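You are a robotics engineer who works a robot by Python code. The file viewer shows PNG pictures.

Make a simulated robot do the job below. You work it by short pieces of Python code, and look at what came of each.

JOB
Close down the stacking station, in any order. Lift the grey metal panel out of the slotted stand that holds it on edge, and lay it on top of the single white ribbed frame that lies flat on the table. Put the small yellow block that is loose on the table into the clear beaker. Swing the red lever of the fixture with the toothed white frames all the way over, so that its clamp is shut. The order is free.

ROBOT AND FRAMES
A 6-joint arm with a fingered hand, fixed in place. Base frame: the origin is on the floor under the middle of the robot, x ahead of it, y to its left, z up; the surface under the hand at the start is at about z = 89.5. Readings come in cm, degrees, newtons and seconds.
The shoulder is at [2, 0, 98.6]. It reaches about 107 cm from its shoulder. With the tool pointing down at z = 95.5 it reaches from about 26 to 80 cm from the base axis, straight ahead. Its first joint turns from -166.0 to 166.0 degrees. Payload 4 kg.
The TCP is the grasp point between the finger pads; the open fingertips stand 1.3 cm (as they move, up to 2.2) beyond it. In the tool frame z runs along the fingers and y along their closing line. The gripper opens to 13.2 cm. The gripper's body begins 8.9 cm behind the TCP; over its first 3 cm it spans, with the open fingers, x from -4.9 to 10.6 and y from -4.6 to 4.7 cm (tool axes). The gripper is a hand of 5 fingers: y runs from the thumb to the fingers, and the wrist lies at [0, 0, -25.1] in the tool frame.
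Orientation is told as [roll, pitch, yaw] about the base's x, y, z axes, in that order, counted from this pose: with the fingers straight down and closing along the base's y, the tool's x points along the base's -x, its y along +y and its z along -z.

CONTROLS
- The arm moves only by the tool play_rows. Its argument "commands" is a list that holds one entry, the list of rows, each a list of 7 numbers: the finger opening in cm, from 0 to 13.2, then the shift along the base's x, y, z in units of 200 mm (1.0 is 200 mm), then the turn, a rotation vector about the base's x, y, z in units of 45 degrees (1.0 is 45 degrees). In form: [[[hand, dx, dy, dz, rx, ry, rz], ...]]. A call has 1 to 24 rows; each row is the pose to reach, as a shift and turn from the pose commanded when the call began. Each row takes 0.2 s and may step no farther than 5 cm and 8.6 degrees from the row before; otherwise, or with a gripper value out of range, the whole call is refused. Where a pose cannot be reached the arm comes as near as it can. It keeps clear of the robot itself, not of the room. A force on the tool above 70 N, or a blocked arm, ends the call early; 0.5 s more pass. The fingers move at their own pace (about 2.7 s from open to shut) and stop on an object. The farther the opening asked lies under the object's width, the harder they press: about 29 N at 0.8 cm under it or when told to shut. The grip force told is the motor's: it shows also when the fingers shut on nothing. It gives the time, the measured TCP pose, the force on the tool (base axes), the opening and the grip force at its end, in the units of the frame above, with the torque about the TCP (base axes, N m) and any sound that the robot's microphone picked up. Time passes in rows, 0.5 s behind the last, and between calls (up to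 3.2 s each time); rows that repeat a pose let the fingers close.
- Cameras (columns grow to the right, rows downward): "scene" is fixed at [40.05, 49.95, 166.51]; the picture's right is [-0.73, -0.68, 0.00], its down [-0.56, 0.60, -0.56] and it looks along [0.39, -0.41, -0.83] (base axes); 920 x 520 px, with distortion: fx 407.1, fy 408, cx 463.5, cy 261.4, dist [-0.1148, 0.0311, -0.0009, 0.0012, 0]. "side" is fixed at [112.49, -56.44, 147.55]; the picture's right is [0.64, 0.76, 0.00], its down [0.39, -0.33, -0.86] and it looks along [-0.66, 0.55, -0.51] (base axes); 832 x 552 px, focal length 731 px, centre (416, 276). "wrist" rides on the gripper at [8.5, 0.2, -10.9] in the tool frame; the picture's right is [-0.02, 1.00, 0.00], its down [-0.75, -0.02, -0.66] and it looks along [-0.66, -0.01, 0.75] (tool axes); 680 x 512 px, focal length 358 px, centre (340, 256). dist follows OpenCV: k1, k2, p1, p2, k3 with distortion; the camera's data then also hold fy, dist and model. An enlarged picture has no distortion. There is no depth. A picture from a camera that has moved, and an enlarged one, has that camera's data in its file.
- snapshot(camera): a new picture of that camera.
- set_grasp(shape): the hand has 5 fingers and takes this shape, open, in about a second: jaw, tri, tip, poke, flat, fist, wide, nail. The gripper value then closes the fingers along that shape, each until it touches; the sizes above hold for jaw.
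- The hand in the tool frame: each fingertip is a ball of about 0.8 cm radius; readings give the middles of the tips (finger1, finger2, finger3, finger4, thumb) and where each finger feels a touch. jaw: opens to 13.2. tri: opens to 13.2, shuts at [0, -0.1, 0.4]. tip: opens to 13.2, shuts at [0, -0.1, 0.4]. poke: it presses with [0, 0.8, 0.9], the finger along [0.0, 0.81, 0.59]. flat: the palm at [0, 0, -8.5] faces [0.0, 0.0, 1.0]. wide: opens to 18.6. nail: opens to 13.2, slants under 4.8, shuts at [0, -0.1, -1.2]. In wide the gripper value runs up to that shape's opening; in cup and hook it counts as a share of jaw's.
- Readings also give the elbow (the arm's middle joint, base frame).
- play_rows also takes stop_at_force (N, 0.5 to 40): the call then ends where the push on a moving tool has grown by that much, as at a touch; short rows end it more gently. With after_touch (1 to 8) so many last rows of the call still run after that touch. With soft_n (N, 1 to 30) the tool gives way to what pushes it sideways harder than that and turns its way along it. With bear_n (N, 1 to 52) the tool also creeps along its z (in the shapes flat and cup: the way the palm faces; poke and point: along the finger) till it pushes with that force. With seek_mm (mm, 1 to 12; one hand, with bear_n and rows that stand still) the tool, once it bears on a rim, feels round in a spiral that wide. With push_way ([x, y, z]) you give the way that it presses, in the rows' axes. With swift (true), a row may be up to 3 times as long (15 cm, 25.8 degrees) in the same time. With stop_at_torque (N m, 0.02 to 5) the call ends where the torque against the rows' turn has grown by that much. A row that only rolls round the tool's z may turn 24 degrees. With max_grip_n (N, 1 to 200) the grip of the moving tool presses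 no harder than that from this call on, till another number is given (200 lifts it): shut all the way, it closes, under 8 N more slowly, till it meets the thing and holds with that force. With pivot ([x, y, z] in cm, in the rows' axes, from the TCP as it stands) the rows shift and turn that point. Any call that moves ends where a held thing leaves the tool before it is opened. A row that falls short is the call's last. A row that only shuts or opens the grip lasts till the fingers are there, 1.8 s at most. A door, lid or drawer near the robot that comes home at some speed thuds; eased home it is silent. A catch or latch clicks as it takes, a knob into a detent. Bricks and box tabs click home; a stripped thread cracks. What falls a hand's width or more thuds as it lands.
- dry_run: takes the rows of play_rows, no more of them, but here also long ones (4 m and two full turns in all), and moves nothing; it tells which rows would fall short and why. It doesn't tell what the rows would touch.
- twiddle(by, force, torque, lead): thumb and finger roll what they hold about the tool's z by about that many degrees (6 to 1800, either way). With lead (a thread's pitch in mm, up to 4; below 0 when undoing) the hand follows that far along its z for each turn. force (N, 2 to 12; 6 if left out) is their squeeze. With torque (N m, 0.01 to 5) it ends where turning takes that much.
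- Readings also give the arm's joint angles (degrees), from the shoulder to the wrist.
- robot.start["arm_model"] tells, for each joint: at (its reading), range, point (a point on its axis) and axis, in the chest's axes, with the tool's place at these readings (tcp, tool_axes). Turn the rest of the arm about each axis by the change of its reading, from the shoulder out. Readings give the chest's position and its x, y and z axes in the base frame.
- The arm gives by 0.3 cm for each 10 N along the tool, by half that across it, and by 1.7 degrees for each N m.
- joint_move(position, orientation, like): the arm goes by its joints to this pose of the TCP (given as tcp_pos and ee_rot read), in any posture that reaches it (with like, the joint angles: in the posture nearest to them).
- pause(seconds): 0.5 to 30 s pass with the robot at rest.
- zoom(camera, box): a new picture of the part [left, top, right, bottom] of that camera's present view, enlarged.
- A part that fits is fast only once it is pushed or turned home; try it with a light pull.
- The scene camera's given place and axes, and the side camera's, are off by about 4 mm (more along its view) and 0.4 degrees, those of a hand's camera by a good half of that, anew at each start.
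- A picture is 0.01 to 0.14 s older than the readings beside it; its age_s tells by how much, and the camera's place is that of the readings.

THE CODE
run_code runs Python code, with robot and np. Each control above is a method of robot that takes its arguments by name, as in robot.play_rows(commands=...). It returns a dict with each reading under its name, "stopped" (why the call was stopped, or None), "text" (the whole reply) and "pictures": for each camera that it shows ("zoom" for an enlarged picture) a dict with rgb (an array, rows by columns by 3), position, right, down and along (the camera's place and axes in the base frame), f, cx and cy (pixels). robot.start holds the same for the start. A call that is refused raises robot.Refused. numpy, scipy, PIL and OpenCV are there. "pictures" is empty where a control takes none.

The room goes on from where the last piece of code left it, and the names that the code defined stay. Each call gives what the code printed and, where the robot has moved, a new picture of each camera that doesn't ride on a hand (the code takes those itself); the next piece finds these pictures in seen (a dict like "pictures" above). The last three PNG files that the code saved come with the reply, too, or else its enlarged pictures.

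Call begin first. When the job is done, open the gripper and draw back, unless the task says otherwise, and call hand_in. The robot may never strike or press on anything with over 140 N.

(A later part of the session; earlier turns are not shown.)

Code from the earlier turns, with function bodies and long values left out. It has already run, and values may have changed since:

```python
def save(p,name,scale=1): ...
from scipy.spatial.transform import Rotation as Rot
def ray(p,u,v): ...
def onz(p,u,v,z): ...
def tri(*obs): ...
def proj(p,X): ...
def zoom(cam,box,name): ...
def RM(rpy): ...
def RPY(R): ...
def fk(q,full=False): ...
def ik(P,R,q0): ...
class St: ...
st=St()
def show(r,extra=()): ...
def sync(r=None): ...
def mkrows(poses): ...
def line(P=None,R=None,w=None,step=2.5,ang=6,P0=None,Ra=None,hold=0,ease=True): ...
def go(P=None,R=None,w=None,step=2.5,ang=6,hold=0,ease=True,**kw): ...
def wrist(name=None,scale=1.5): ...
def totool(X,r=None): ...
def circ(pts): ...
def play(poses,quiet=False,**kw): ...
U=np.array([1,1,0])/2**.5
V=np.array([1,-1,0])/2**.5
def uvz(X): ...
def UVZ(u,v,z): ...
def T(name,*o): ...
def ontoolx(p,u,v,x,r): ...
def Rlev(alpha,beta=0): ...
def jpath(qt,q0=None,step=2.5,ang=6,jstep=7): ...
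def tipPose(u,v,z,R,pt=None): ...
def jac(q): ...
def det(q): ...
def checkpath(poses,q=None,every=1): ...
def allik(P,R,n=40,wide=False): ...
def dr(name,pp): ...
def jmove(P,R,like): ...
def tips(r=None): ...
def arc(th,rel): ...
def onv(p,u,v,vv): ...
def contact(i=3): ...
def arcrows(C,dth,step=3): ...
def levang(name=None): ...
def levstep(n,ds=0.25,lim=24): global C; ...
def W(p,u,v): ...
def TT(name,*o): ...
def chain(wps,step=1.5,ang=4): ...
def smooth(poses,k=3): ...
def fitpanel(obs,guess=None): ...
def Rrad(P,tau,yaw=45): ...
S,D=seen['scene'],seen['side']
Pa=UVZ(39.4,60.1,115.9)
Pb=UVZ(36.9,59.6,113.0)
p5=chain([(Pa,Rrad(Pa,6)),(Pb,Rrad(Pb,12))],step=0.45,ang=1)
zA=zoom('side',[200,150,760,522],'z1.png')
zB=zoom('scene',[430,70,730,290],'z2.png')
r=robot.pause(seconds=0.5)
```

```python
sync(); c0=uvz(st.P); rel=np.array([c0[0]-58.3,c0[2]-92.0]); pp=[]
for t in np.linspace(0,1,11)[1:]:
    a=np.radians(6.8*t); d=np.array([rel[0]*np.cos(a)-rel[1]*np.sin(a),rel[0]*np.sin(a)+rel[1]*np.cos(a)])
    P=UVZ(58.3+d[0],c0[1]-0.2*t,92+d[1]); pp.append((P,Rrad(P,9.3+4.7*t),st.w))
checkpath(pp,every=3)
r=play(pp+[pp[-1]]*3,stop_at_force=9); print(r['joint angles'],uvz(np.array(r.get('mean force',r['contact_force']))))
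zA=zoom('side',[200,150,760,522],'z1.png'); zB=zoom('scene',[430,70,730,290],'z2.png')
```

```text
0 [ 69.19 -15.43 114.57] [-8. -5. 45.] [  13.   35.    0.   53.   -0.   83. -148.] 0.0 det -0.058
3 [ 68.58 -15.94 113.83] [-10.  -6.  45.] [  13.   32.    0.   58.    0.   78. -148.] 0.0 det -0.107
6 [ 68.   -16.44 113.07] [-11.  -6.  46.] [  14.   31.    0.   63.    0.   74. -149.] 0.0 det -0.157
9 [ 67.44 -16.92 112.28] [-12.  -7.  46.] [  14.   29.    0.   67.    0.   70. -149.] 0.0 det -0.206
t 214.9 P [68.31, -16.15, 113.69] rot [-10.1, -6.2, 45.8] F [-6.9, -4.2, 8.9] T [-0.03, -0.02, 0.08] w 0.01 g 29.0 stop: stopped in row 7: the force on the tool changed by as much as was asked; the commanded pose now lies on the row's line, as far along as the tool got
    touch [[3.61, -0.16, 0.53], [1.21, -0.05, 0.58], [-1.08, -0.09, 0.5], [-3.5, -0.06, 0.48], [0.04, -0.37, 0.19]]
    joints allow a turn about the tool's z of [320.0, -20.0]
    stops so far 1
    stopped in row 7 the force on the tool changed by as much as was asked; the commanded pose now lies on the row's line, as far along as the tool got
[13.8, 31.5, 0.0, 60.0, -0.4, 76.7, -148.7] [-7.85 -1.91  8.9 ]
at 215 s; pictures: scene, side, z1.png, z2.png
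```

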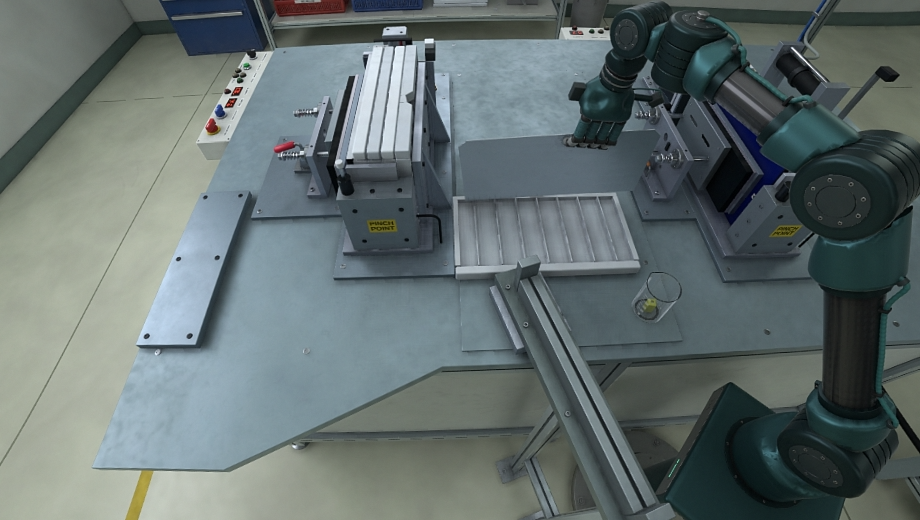

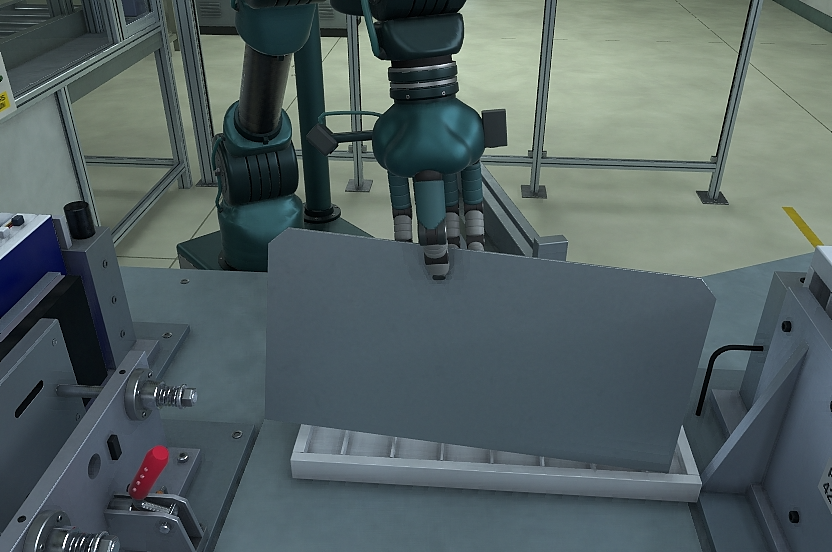

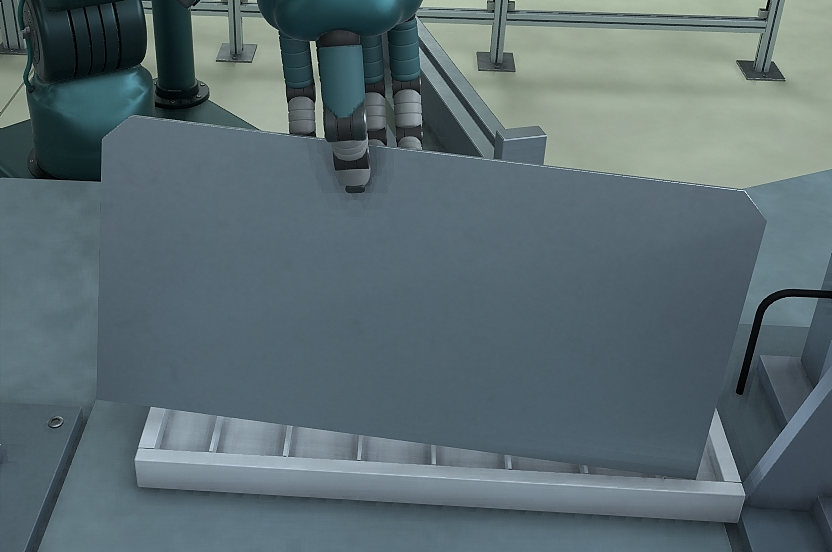

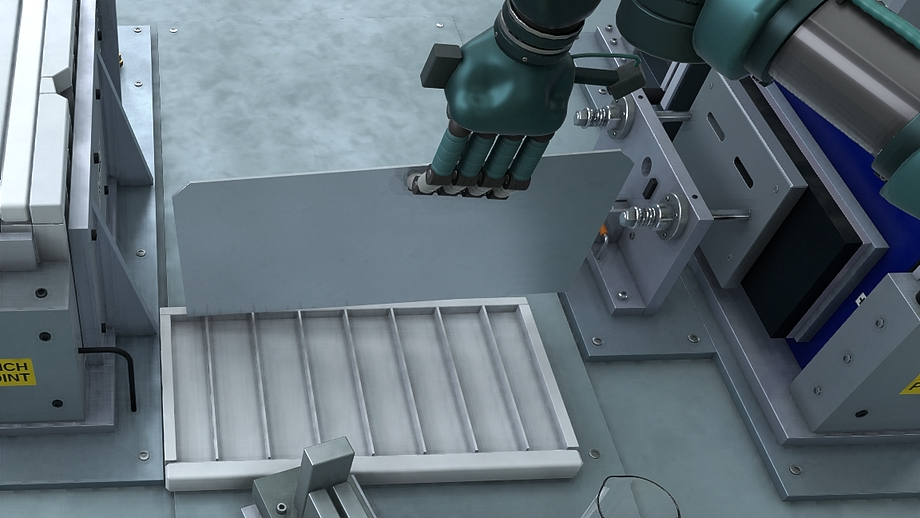

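```python
po,pR=fitpanel([(zA,'fb',697,480),(zA,'nb',97,400),(zA,'ft',745,191),(zA,'fs',766,221),(zA,'nt',134,116),(zA,'ns',102,138),(zB,'fb',187,316),(zB,'nb',567,293),(zB,'ft',189,183),(zB,'fs',172,197),(zB,'nt',620,150),(zB,'ns',635,166)])
r=robot.pause(seconds=0.5); st.last=r; sync(); show(r)
c0=uvz(st.P); pv=np.array([60.9,92.0]); rel=np.array([c0[0],c0[2]])-pv; pp=[]
slope=np.degrees(np.arcsin(pR[2,0]))
for t in np.linspace(0,1,9)[1:]:
    a=np.radians((slope-0.4)*t); d=np.array([rel[0]*np.cos(a)-rel[1]*np.sin(a),rel[0]*np.sin(a)+rel[1]*np.cos(a)])*(1+0.003*min(1,3*t))
    P=UVZ(pv[0]+d[0],c0[1]-0.1*t,pv[1]+d[1]); pp.append((P,Rrad(P,12+3*t),st.w))
checkpath(pp,every=3)
r=play(pp+[pp[-1]]*3,stop_at_force=12); print(r['joint angles'],uvz(np.array(r.get('mean force',r['contact_force']))))
zA=zoom('side',[200,150,760,522],'z1.png'); zB=zoom('scene',[430,70,730,290],'z2.png')
```

```text
rms 0.36 rel rot (tool xyz rotvec) [-0.85 10.98  0.29] TCP in panel [ 4.77 -0.72  1.24]
   fb [60.72 62.86 91.3 ]
   nb [19.17 61.89 94.63]
   ft [ 60.68  59.36 112.89]
   nt [ 22.81  58.49 115.93]
   tilt from vertical 9.2 edge slope 4.6
t 215.4 P [68.21, -16.08, 113.82] rot [-10.2, -6.0, 45.9] F [-8.2, -4.5, 8.8] T [-0.05, 0.01, 0.09] w 0.01 g 29.1 stop: None
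    mean force [-7.89, -4.15, 8.21]
    touch [[3.47, -0.14, 0.51], [1.2, -0.06, 0.62], [-1.27, -0.05, 0.51], [-3.51, -0.06, 0.46], [-0.05, -0.38, 0.23]]
    stops so far 1
0 [ 68.04 -16.23 113.62] [-11.  -6.  46.] [  14.   31.    0.   61.    0.   75. -149.] 0.0 det -0.141
3 [ 67.57 -16.65 112.99] [-12.  -7.  46.] [  14.   29.    0.   65.    0.   72. -149.] 0.0 det -0.181
6 [ 67.14 -17.02 112.3 ] [-13.  -7.  46.] [  15.   28.    0.   68.    0.   69. -150.] 0.0 det -0.221
7 [ 67.01 -17.14 112.07] [-13.  -7.  46.] [  15.   28.    0.   70.    0.   68. -150.] 0.0 det -0.234
t 217.8 P [67.16, -17.24, 111.9] rot [-13.2, -7.9, 45.5] F [-7.7, -1.6, 6.2] T [-0.02, 0.0, 0.07] w 0.01 g 28.9 stop: None
    mean force [-7.16, -1.98, 6.75]
    touch [[3.46, -0.14, 0.53], [1.25, -0.08, 0.6], [-1.09, -0.09, 0.52], [-3.43, -0.06, 0.52], [-0.06, -0.38, 0.23]]
    joints allow a turn about the tool's z of [320.0, -20.0]
    stops so far 1
[14.8, 27.7, 0.0, 69.9, -0.3, 67.1, -149.1] [-6.46 -3.66  6.75]
at 218 s; pictures: scene, side, z1.png, z2.png
```

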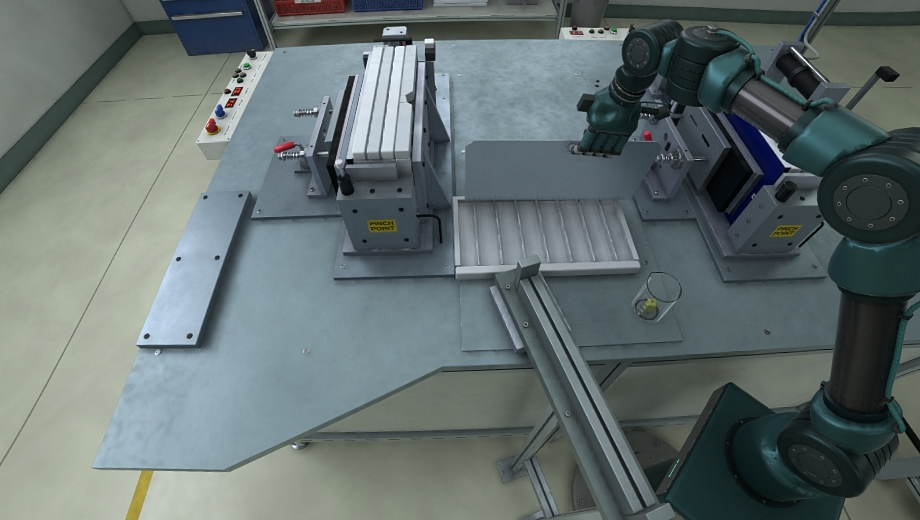

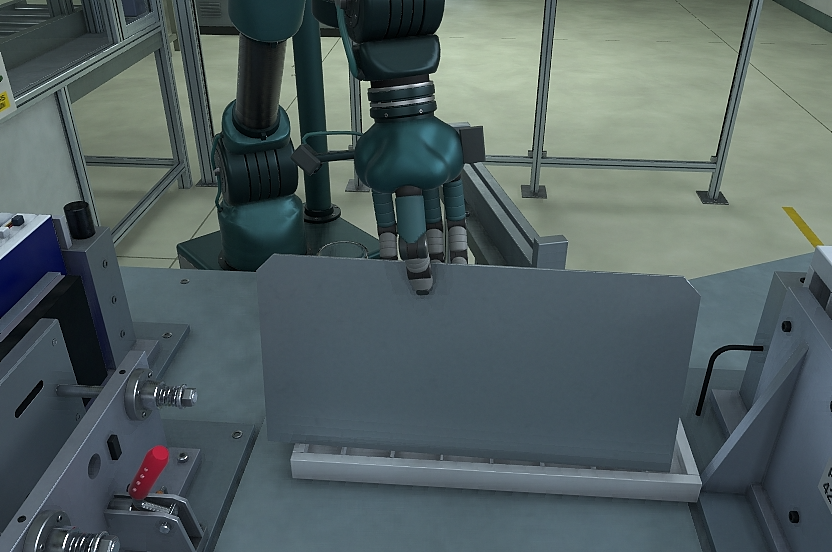

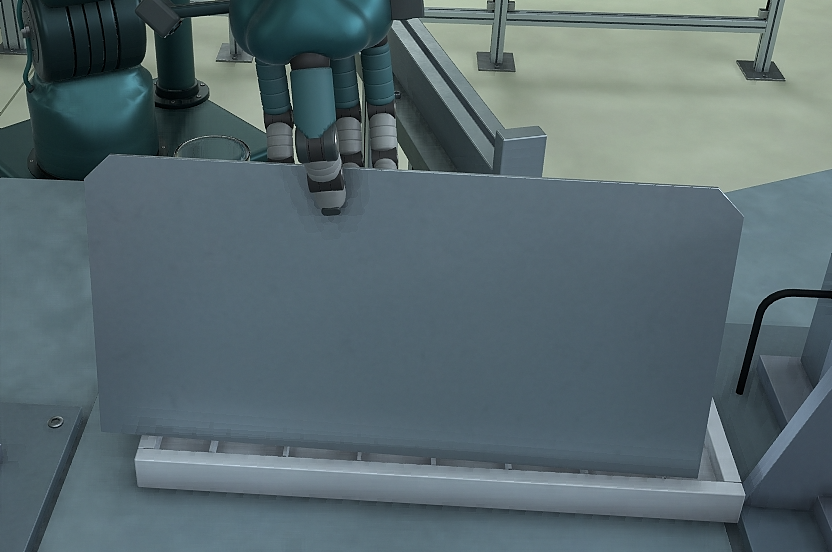

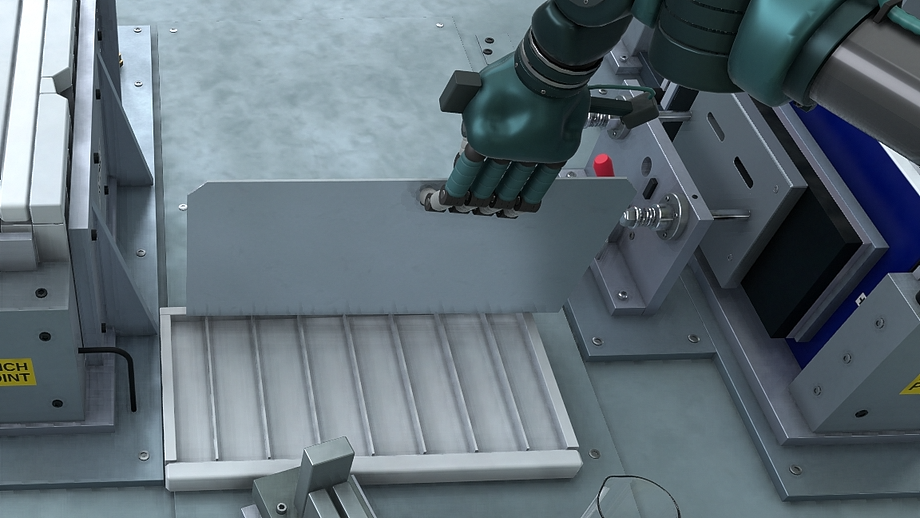

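```python
po,pR=fitpanel([(zA,'fb',698,478),(zA,'nb',101,431),(zA,'ft',720,188),(zA,'fs',743,217),(zA,'nt',109,155),(zA,'ns',84,178),(zB,'fb',186,315),(zB,'nb',558,312),(zB,'ft',207,182),(zB,'fs',187,196),(zB,'nt',626,177),(zB,'ns',639,194)])
r=go(st.P+0.5*V,w=1.6,step=0.15,hold=3,ease=False); print(r['fingertips'])
r=go(st.P+4.7*U+1.0*pR[:,2]+0.12*V,step=0.6,hold=1); print(r['fingertips'],r['joint angles'])
zA=zoom('side',[200,150,760,522],'z1.png'); zB=zoom('scene',[430,70,730,290],'z2.png'); wq=wrist('w1.png')
```

```text
rms 0.39 rel rot (tool xyz rotvec) [-3.85  8.24  0.2 ] TCP in panel [ 4.75 -0.73  1.24]
   fb [60.79 62.83 91.42]
   nb [19.1  61.88 91.53]
   ft [ 59.07  59.3  112.95]
   nt [ 21.08  58.44 113.04]
   tilt from vertical 9.2 edge slope 0.1
t 219.4 P [67.54, -17.5, 111.63] rot [-13.0, -7.9, 45.4] F [-0.7, 1.5, 0.8] T [0.06, 0.01, -0.01] w 1.66 g 0.1 stop: None
    mean force [-0.64, 1.02, 0.69]
    joints allow a turn about the tool's z of [320.0, -20.0]
    stops so far 1
[[3.45, 1.72, 0.6], [1.22, 1.62, 0.51], [-1.18, 1.7, 0.54], [-3.54, 1.56, 0.48], [-0.07, -1.91, 0.29]]
t 222.0 P [71.11, -14.36, 110.69] rot [-12.9, -7.8, 45.4] F [-1.4, 0.0, 0.8] T [0.0, 0.07, 0.04] w 1.68 g 0.1 stop: None
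    touch [None, None, [-1.08, 0.85, 0.52], None, None]
    joints allow a turn about the tool's z of [320.0, -20.0]
    stops so far 1
[[3.45, 1.72, 0.6], [1.22, 1.62, 0.51], [-1.18, 1.7, 0.54], [-3.54, 1.56, 0.48], [-0.07, -1.91, 0.29]] [11.1, 33.0, 0.0, 62.6, 2.5, 69.3, -148.1]
at 222 s; pictures: scene, side, z1.png, z2.png, w1.png
```

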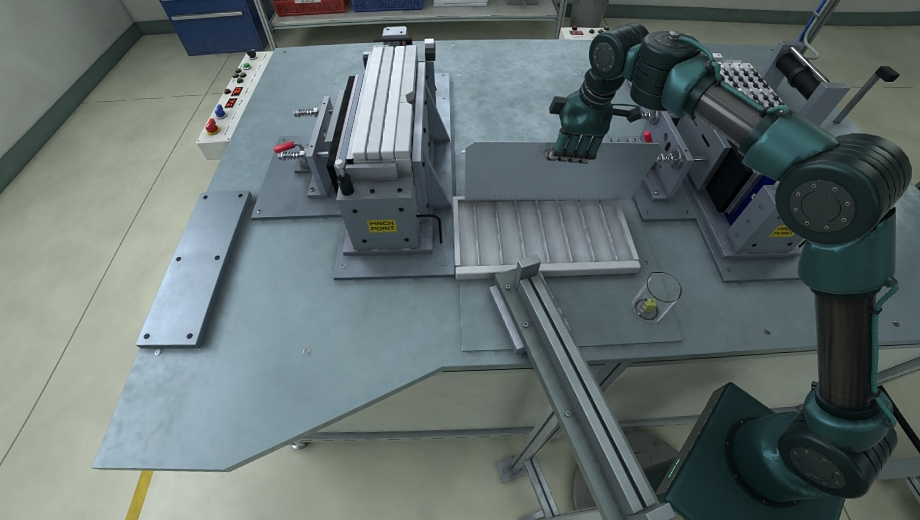

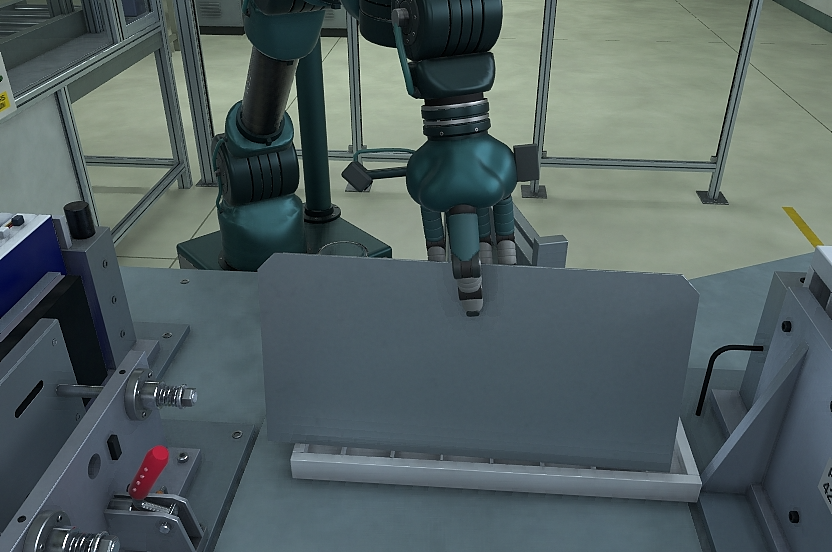

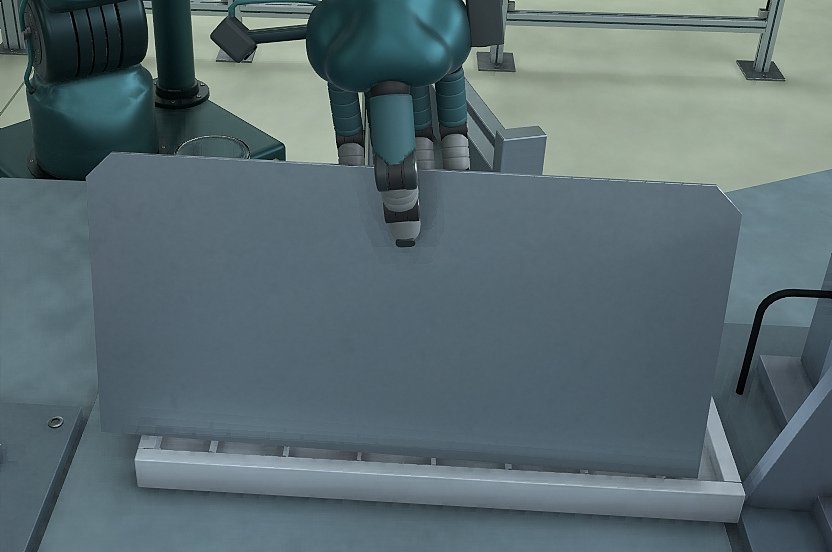

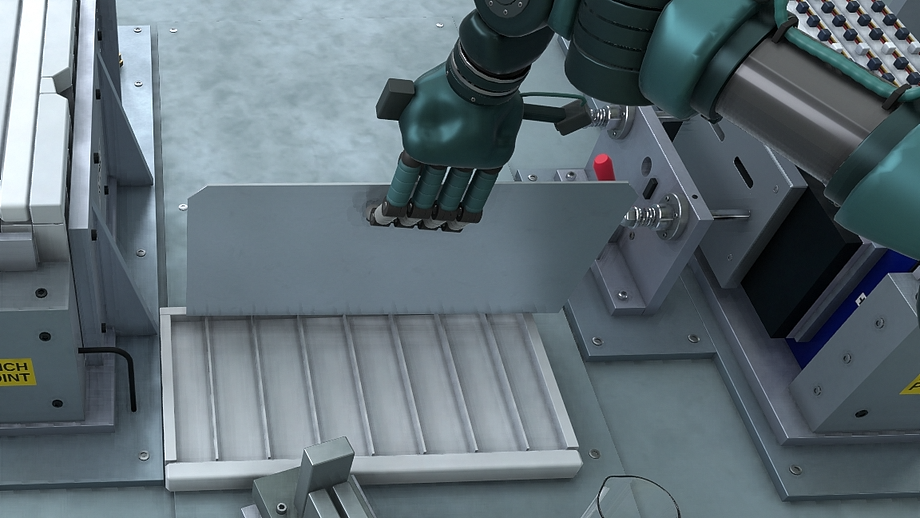

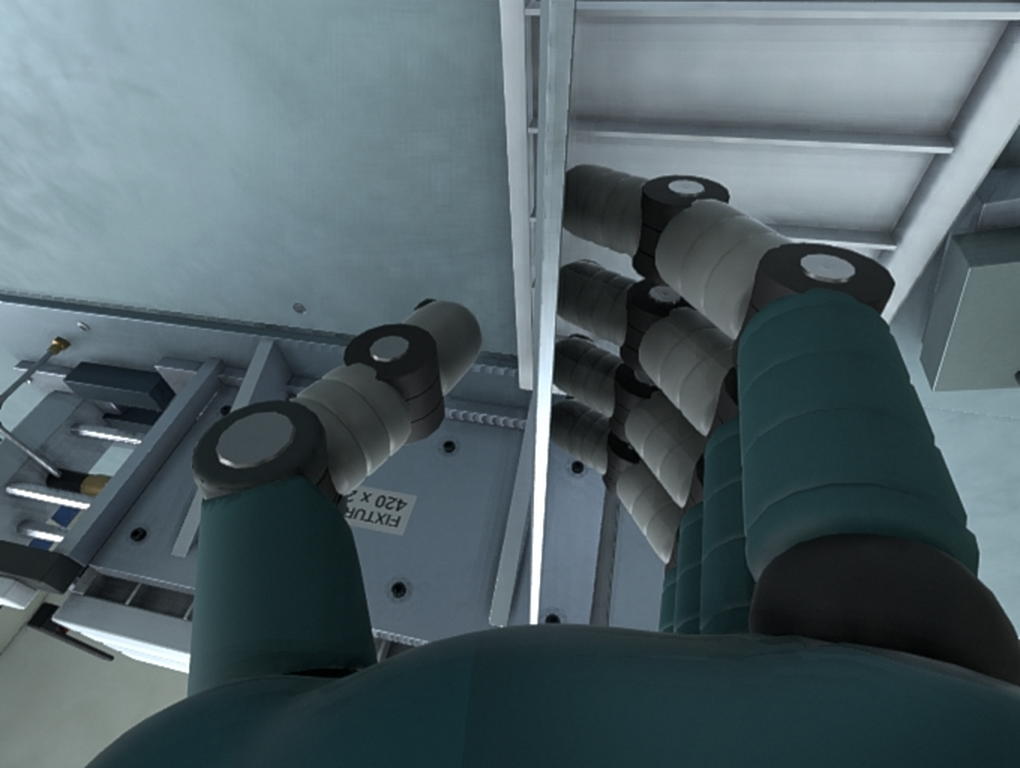

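```python
r=go(w=0,hold=5); print(r['fingertips'])
r=go(st.P+[0,0,0.9],step=0.3,hold=1)
Rz=Rot.from_euler('z',1.7,degrees=True).as_matrix()
r=go(st.P+2.8*U+0.6*V,Rz@st.R,step=0.4,hold=4,stop_at_force=8); print(r['joint angles'])
zA=zoom('side',[200,150,760,522],'z1.png'); zB=zoom('scene',[430,70,730,290],'z2.png'); wq=wrist('w1.png')
```

```text
t 224.4 P [71.07, -14.36, 110.67] rot [-12.9, -7.8, 45.3] F [-1.5, 1.1, 0.1] T [0.11, 0.06, -0.04] w 0.0 g 28.9 stop: None
    mean force [-3.0, 0.64, 3.38]
    touch [[3.44, 0.1, 0.5], [1.2, 0.16, 0.62], [-1.13, -0.02, 0.63], [-3.45, 0.01, 0.49], [-0.03, -0.26, 0.22]]
    joints allow a turn about the tool's z of [320.0, -20.0]
    stops so far 1
[[3.47, 0.57, 0.52], [1.3, 0.52, 0.53], [-1.19, 0.61, 0.54], [-3.51, 0.6, 0.45], [0.0, -1.0, 0.18]]
t 225.9 P [71.18, -14.41, 111.63] rot [-12.9, -7.8, 45.4] F [-3.2, 0.4, 0.0] T [0.1, 0.06, -0.07] w 0.0 g 29.2 stop: None
    touch [[3.4, 0.1, 0.47], [1.2, 0.11, 0.61], [-1.09, -0.03, 0.56], [-3.49, -0.02, 0.44], [-0.05, -0.26, 0.26]]
    joints allow a turn about the tool's z of [320.0, -20.0]
    stops so far 1
t 228.9 P [73.72, -12.98, 111.62] rot [-13.1, -7.8, 47.2] F [-3.1, 1.3, 0.2] T [0.07, 0.11, -0.05] w 0.0 g 29.0 stop: None
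    mean force [-2.55, 0.52, -0.32]
    touch [[3.49, 0.02, 0.48], [1.09, 0.01, 0.57], [-1.19, 0.04, 0.47], [-3.46, 0.0, 0.47], [-0.01, -0.32, 0.19]]
    joints allow a turn about the tool's z of [320.0, -20.0]
    stops so far 1
[9.7, 36.4, 0.0, 55.0, 2.3, 73.4, -148.2]
at 229 s; pictures: scene, side, z1.png, z2.png, w1.png
```

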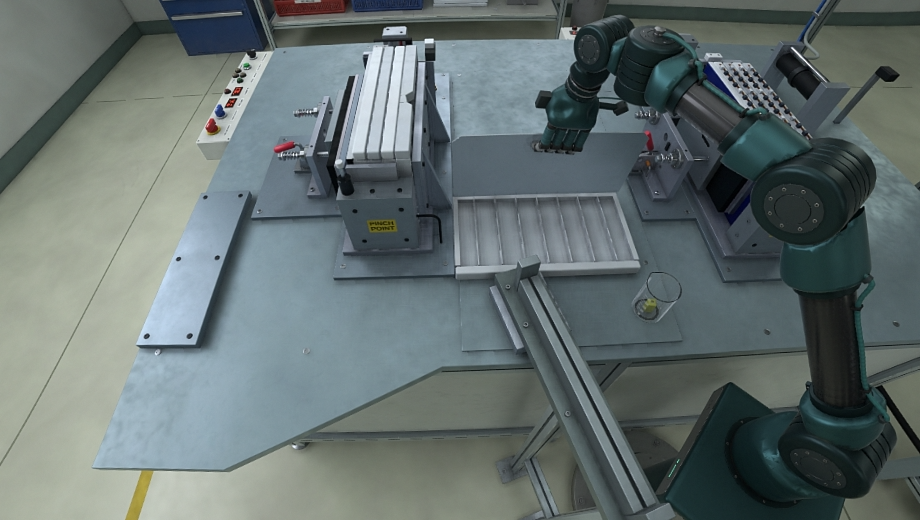

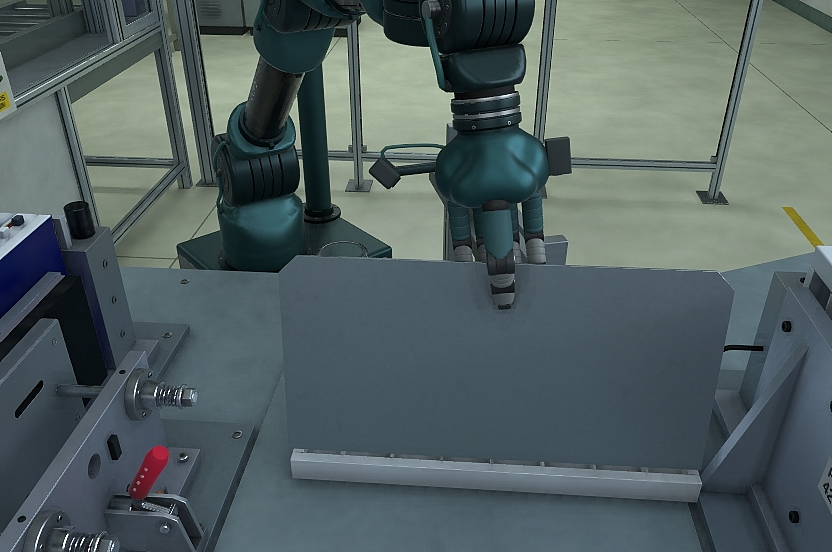

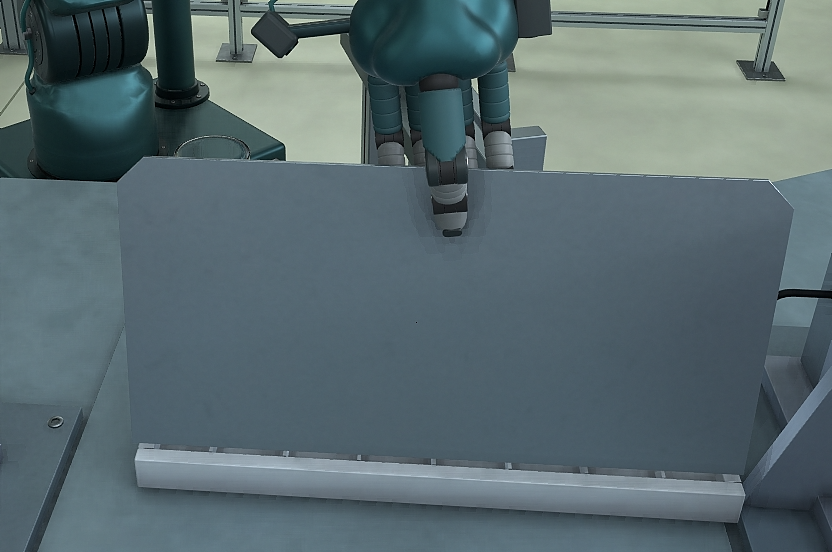

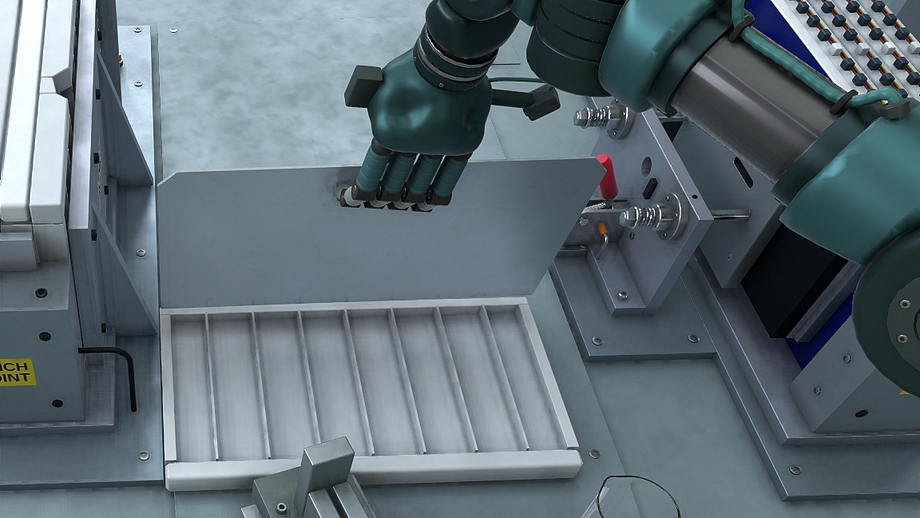

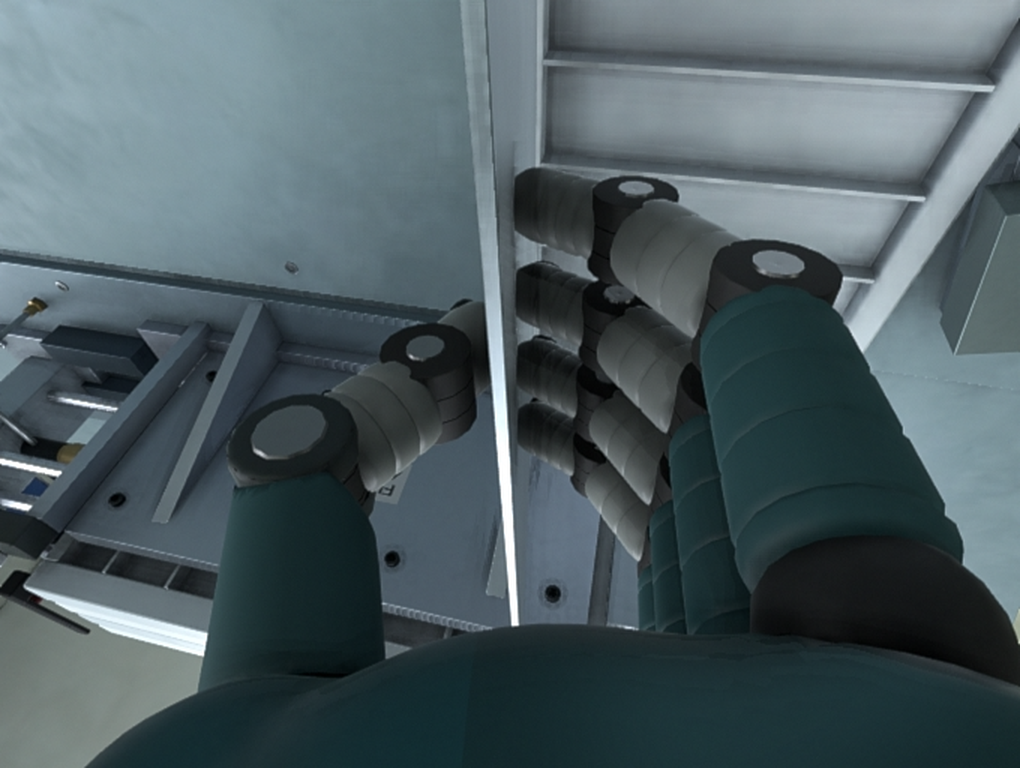

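```python
po,pR=fitpanel([(zA,'fb',744,475),(zA,'nb',133,443),(zA,'ft',770,180),(zA,'fs',793,209),(zA,'nt',144,157),(zA,'ns',118,181),(zB,'fb',163,307),(zB,'nb',533,295),(zB,'ft',176,172),(zB,'fs',157,186),(zB,'nt',593,158),(zB,'ns',607,173)])
T('fb',(zA,744,475),(zB,163,307));T('nb',(zA,133,443),(zB,533,295))
T('c1 outer',(zA,135,460),(zB,527,297));T('c3 outer',(zA,745,494),(zB,160,308))
T('c1 inner',(zA,138,448),(zB,528,305));T('c3 inner',(zA,742,483),(zB,161,315))
```

```text
rms 0.37 rel rot (tool xyz rotvec) [-3.58  8.17  0.02] TCP in panel [-0.12 -0.99  2.49]
   fb [63.63 63.27 92.33]
   nb [21.93 63.7  92.48]
   ft [ 61.82  59.73 113.84]
   nt [ 23.82  60.12 113.98]
   tilt from vertical 9.4 edge slope 0.2
fb [89.82  0.41 92.46] uvz [63.8  63.23 92.46] [0.23, 0.23]
nb [ 60.29 -29.81  92.36] uvz [21.55 63.71 92.36] [0.12, 0.12]
c1 outer [ 60.9  -30.12  91.37] uvz [21.76 64.36 91.37] [0.11, 0.11]
c3 outer [90.51  0.02 91.44] uvz [64.02 63.99 91.44] [0.1, 0.1]
c1 inner [ 60.1  -29.26  91.33] uvz [21.81 63.19 91.33] [0.23, 0.23]
c3 inner [89.77  0.73 91.43] uvz [63.99 62.96 91.43] [0.17, 0.17]
at 229 s; pictures: none, as the robot has not moved
```

```python
r=go(st.P+0.2*V-[0,0,0.85],step=0.2,hold=3,stop_at_force=8); print(uvz(np.array(r['tcp_pos'])))
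r=go(st.P+0.45*V,w=1.6,step=0.15,hold=3,ease=False)
zA=zoom('side',[200,150,760,522],'z1.png')
r=go(st.P-3.1*U-0.9*pR[:,2],step=0.5,hold=1); print(r['fingertips'],r['joint angles'],uvz(np.array(r['tcp_pos'])))
zA=zoom('side',[200,150,760,522],'z3.png'); zB=zoom('scene',[430,70,730,290],'z2.png')
```

```text
t 231.3 P [73.5, -12.82, 110.9] rot [-12.8, -8.0, 47.1] F [-2.7, 0.5, 0.1] T [0.07, 0.07, -0.02] w 0.0 g 28.9 stop: stopped in row 9: the force on the tool changed by as much as was asked; the commanded pose now lies on the row's line, as far along as the tool got
    mean force [-3.33, 0.56, 1.55]
    touch [[3.48, -0.08, 0.58], [1.02, -0.01, 0.58], [-1.11, 0.12, 0.61], [-3.48, 0.13, 0.49], [-0.01, -0.25, 0.2]]
    joints allow a turn about the tool's z of [320.0, -20.0]
    stops so far 1
    stopped in row 9 the force on the tool changed by as much as was asked; the commanded pose now lies on the row's line, as far along as the tool got
[ 42.91  61.04 110.9 ]
t 232.5 P [73.92, -13.22, 110.96] rot [-13.0, -7.9, 47.3] F [-0.8, 0.4, 1.1] T [0.04, 0.04, -0.02] w 1.72 g 0.0 stop: None
    mean force [-1.03, 0.63, 1.03]
    joints allow a turn about the tool's z of [320.0, -20.0]
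    stops so far 1
t 234.7 P [71.57, -15.38, 111.78] rot [-13.0, -8.0, 47.3] F [-0.9, 0.8, 1.4] T [0.06, 0.02, 0.02] w 1.65 g 0.1 stop: None
    joints allow a turn about the tool's z of [320.0, -20.0]
    stops so far 1
[[3.53, 1.63, 0.51], [1.22, 1.53, 0.56], [-1.2, 1.59, 0.49], [-3.53, 1.62, 0.5], [-0.06, -1.81, 0.34]] [12.6, 34.0, 0.0, 59.1, -0.6, 71.7, -148.2] [ 39.73  61.48 111.78]
at 235 s; pictures: scene, side, z1.png, z3.png, z2.png
```

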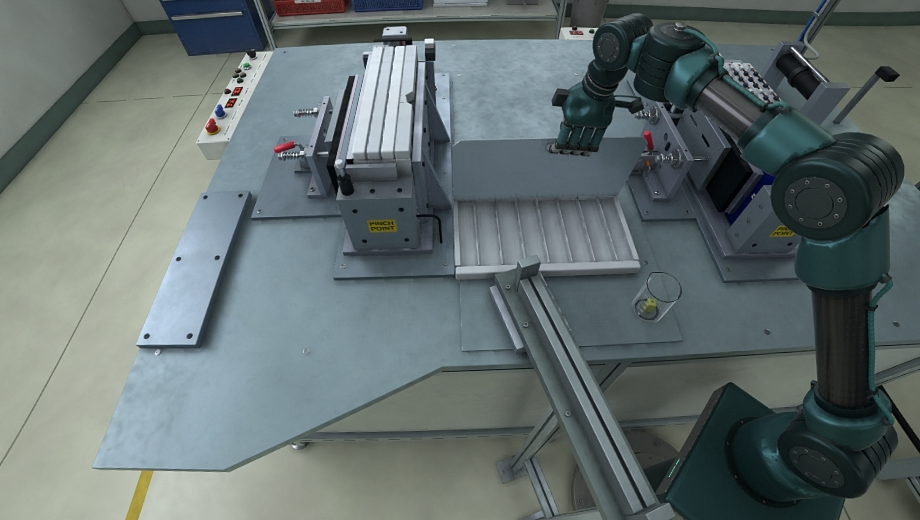

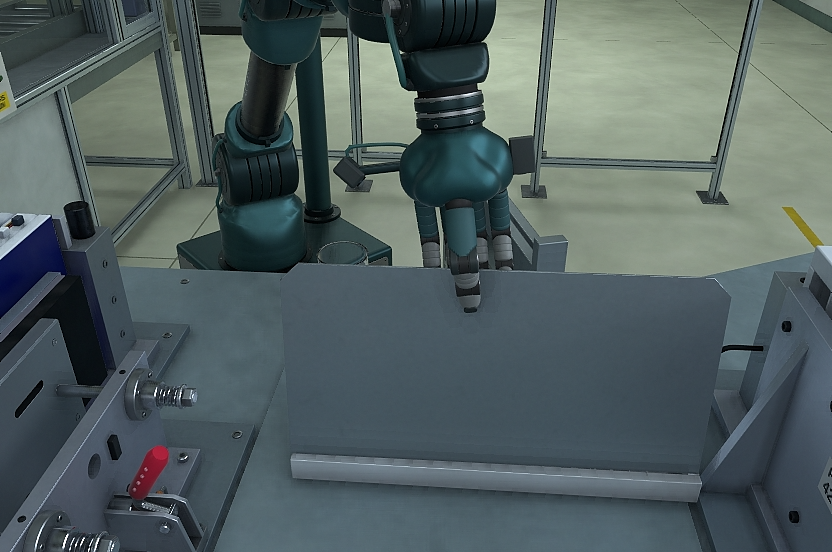

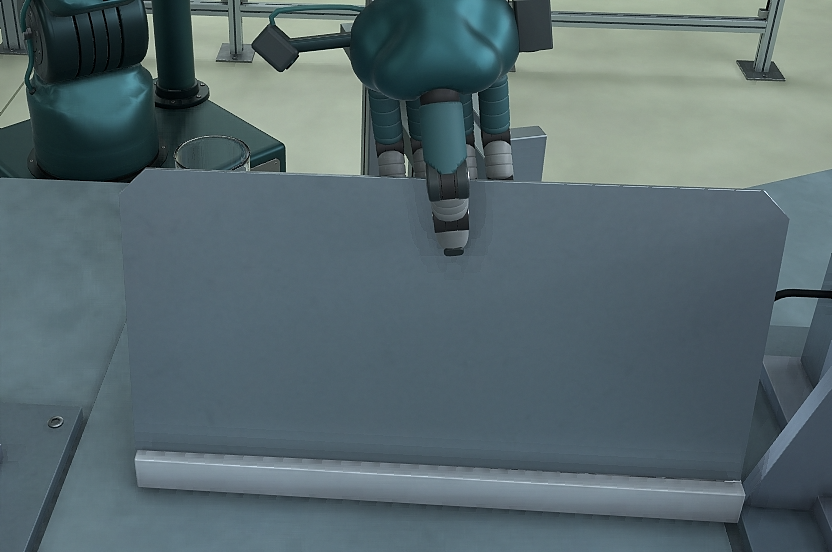

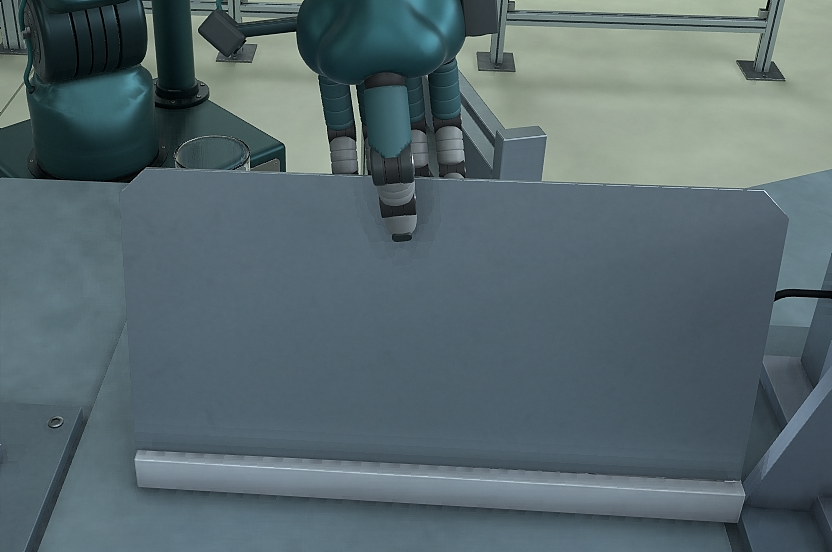

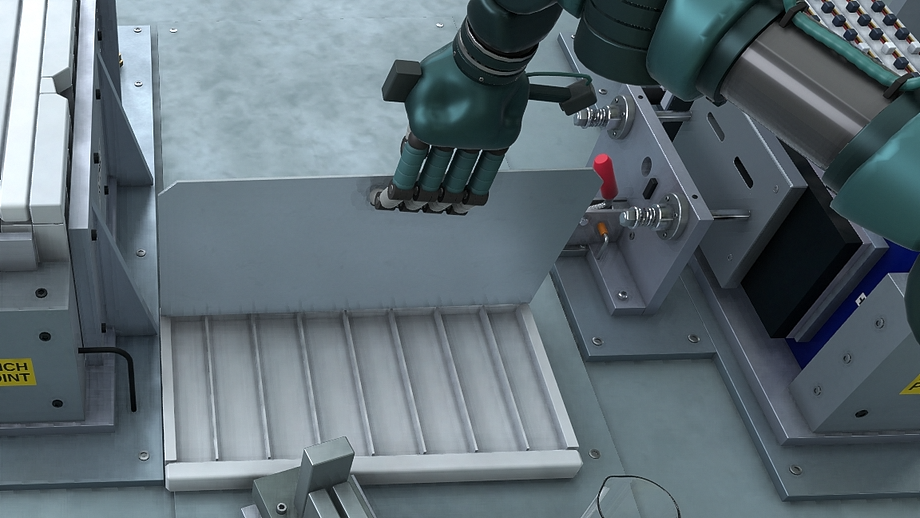

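```python
po,pR=fitpanel([(zA,'fb',741,480),(zA,'nb',135,450),(zA,'ft',764,190),(zA,'fs',788,219),(zA,'nt',145,169),(zA,'ns',120,192),(zB,'fb',163,317),(zB,'nb',529,304),(zB,'ft',178,182),(zB,'fs',158,195),(zB,'nt',591,168),(zB,'ns',604,184)])
r=go(st.P-0.3*V,w=0,hold=6,max_grip_n=12); print(r['fingertips']); sync()
PC=np.array([0,-0.2,0.4])
Ue=-pR[:,0].copy(); Ue[2]=0; Ue/=np.linalg.norm(Ue)
piv=np.array([63.85,92.0]); c=uvz(st.P+st.R@PC); rad=np.hypot(c[1]-piv[0],c[2]-piv[1]); psi0=np.degrees(np.arctan2(piv[0]-c[1],c[2]-piv[1])); ug=c[0]; Rst=st.R.copy()
print('pinch',c,'rad',rad,'psi0',psi0,'Ue',uvz(Ue))
def tipose(psi,rel,dv=0,dz=0):
    # rel: extra turn of the hand back (about its own fingertip row) relative to the panel
    Rp=Rot.from_rotvec(-Ue*np.radians(psi-psi0)).as_matrix()
    R=Rp@Rst@Rot.from_rotvec([-np.radians(rel),0,0]).as_matrix()
    C=UVZ(ug,piv[0]+dv-rad*np.sin(np.radians(psi)),piv[1]+dz+rad*np.cos(np.radians(psi)))
    return C-R@PC,R
relf=lambda psi: np.interp(psi,[psi0,40,65,85],[0,12,27,41])
q=st.last['joint angles']
for psi in [psi0,15,25,40,55,65,75,85]:
    P,R=tipose(psi,relf(psi)); q,e=ik(P,R,q); pts=fk(q,True)[2]
    print(round(psi),uvz(P),'toolz',uvz(R[:,2]),'x',uvz(R[:,0]),q.round(0),round(e,2),round(det(q),2),'wrist',uvz(pts[5]),'j5',uvz(pts[4]))
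```

```text
rms 0.36 rel rot (tool xyz rotvec) [-4.02  8.15  0.03] TCP in panel [ 3.05 -1.56  1.43]
   fb [63.65 62.78 91.42]
   nb [21.95 63.3  91.41]
   ft [ 61.76  59.44 112.96]
   nt [ 23.76  59.92 112.95]
   tilt from vertical 8.9 edge slope -0.0
t 236.4 P [71.24, -15.1, 111.89] rot [-13.0, -7.8, 47.2] F [-4.6, 0.3, 6.5] T [0.0, -0.02, 0.0] w 0.1 g 11.5 stop: None
    mean force [-2.82, 0.84, 4.12]
    touch [[3.59, 0.04, 0.44], [1.22, 0.03, 0.62], [-1.13, -0.04, 0.55], [-3.41, 0.06, 0.52], [0.01, -0.31, 0.24]]
    joints allow a turn about the tool's z of [320.0, -20.0]
    stops so far 1
[[3.5, 0.69, 0.51], [1.27, 0.61, 0.49], [-1.14, 0.54, 0.48], [-3.57, 0.61, 0.51], [0.0, -1.04, 0.2]]
pinch [ 39.75  61.33 111.55] rad 19.709621863101322 psi0 7.332698934878581 Ue [ 1.   -0.01  0.  ]
7 [ 39.7   61.05 111.89] toolz [ 0.14  0.22 -0.97] x [-0.99  0.04 -0.14] [  12.   33.    0.   60.    0.   71. -149.] 0.0 -0.18 wrist [ 36.16  55.53 136.16] j5 [ 31.63  48.47 136.68]
15 [ 39.7   58.44 111.35] toolz [ 0.14  0.3  -0.94] x [-0.99  0.06 -0.13] [   9.   28.    0.   72.    7.   61. -153.] 0.0 -0.3 wrist [ 36.13  50.9  135.07] j5 [ 32.16  43.62 136.46]
25 [ 39.69  55.18 110.14] toolz [ 0.14  0.4  -0.9 ] x [-0.99  0.08 -0.12] [   5.   22.    0.   85.   13.   49. -154.] 0.0 -0.42 wrist [ 36.11  45.08 132.89] j5 [ 32.49  37.87 135.26]
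40 [ 39.69  50.8  107.32] toolz [ 0.14  0.54 -0.83] x [-0.99  0.11 -0.1 ] [  -3.   16.    0.  102.   21.   30. -152.] 0.0 -0.5 wrist [ 36.1   37.11 128.1 ] j5 [ 32.98  30.22 131.79]
55 [ 39.69  47.3  103.48] toolz [ 0.14  0.63 -0.77] x [-0.99  0.13 -0.07] [  -9.   16.    0.  113.   26.   17. -148.] 0.0 -0.5 wrist [ 36.2   31.53 122.75] j5 [ 33.66  25.03 127.44]
65 [ 39.69  45.57 100.48] toolz [ 0.13  0.68 -0.72] x [-0.99  0.14 -0.05] [ -13.   17.    0.  119.   31.    9. -144.] 0.0 -0.48 wrist [ 36.32  28.49 118.62] j5 [ 34.39  22.21 123.86]
75 [39.69 44.39 97.23] toolz [ 0.13  0.72 -0.69] x [-0.99  0.15 -0.03] [ -16.   20.    0.  124.   34.    2. -139.] 0.0 -0.45 wrist [ 36.51  26.37 114.47] j5 [ 35.27  20.25 120.1 ]
85 [39.69 43.79 93.82] toolz [ 0.12  0.75 -0.65] x [-0.99  0.15 -0.  ] [ -19.   25.    0.  127.   39.   -5. -133.] 0.0 -0.43 wrist [ 36.75  24.88 110.13] j5 [ 36.33  18.81 115.94]
at 236 s; pictures: scene, side
```

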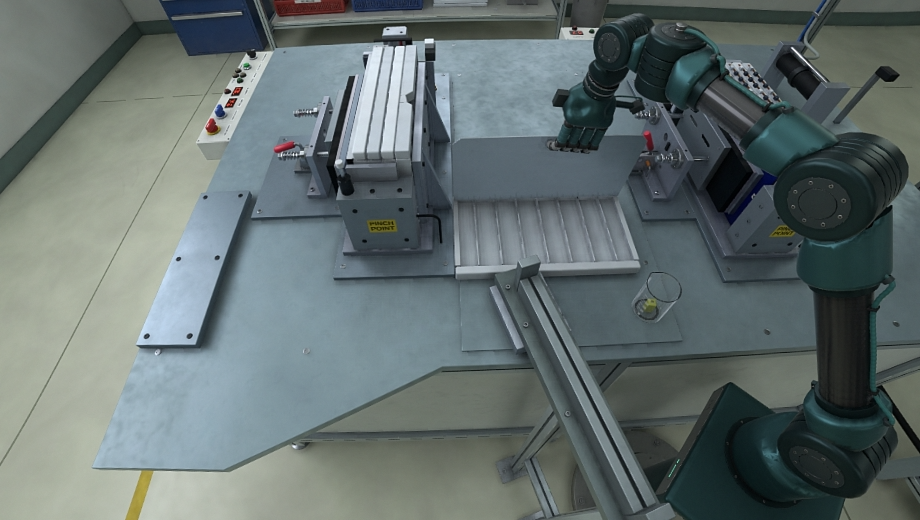

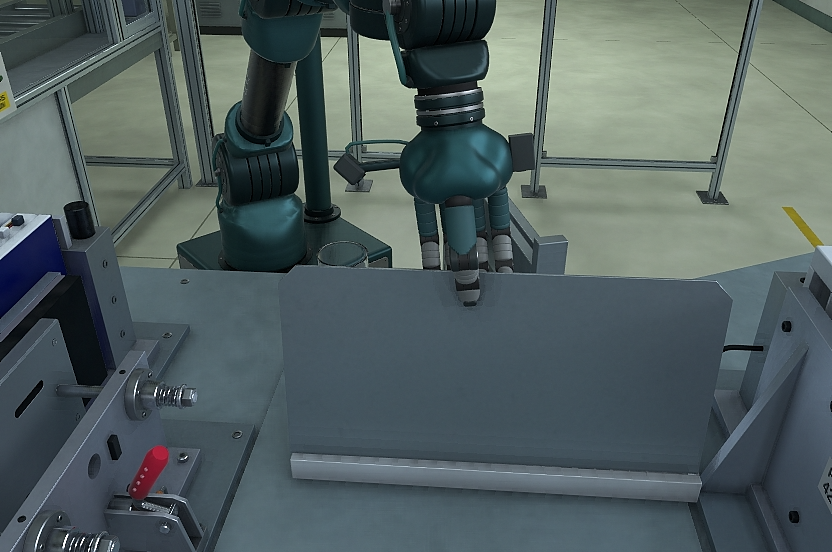

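```python
def tiprows(a,b,step=1.8,dv=0):
    n=int(np.ceil(abs(b-a)/step)); ps=np.linspace(a,b,n+1)[1:]
    return [(*tipose(p,relf(p),dv),st.w) for p in ps]
pp=tiprows(psi0,40); pp+= [pp[-1]]*3
r=play(pp,stop_at_force=14); print(r['joint angles'],uvz(np.array(r.get('mean force',r['contact_force']))),r['fingertips'])
zA=zoom('side',[200,150,760,522],'z1.png'); zB=zoom('scene',[430,100,730,320],'z2.png'); wq=wrist('w1.png')
```

```text
t 241.0 P [65.0, -9.16, 108.98] rot [-29.8, -6.5, 50.5] F [-8.8, 4.2, 8.3] T [0.0, -0.09, 0.05] w 0.07 g 12.1 stop: stopped in row 17: the force on the tool changed by as much as was asked; the commanded pose now lies on the row's line, as far along as the tool got
    touch [[3.48, 0.05, 0.55], [1.19, 0.07, 0.49], [-1.14, -0.04, 0.55], [-3.48, 0.02, 0.58], [0.05, -0.33, 0.3]]
    joints allow a turn about the tool's z of [320.0, -10.0]
    stops so far 1
    stopped in row 17 the force on the tool changed by as much as was asked; the commanded pose now lies on the row's line, as far along as the tool got
[0.6, 17.6, 0.0, 95.3, 17.5, 38.2, -153.7] [-3.25 -9.19  8.3 ] [[3.5, 0.69, 0.51], [1.23, 0.67, 0.56], [-1.14, 0.54, 0.48], [-3.57, 0.61, 0.51], [-0.02, -0.99, 0.23]]
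at 241 s; pictures: scene, side, z1.png, z2.png, w1.png
```

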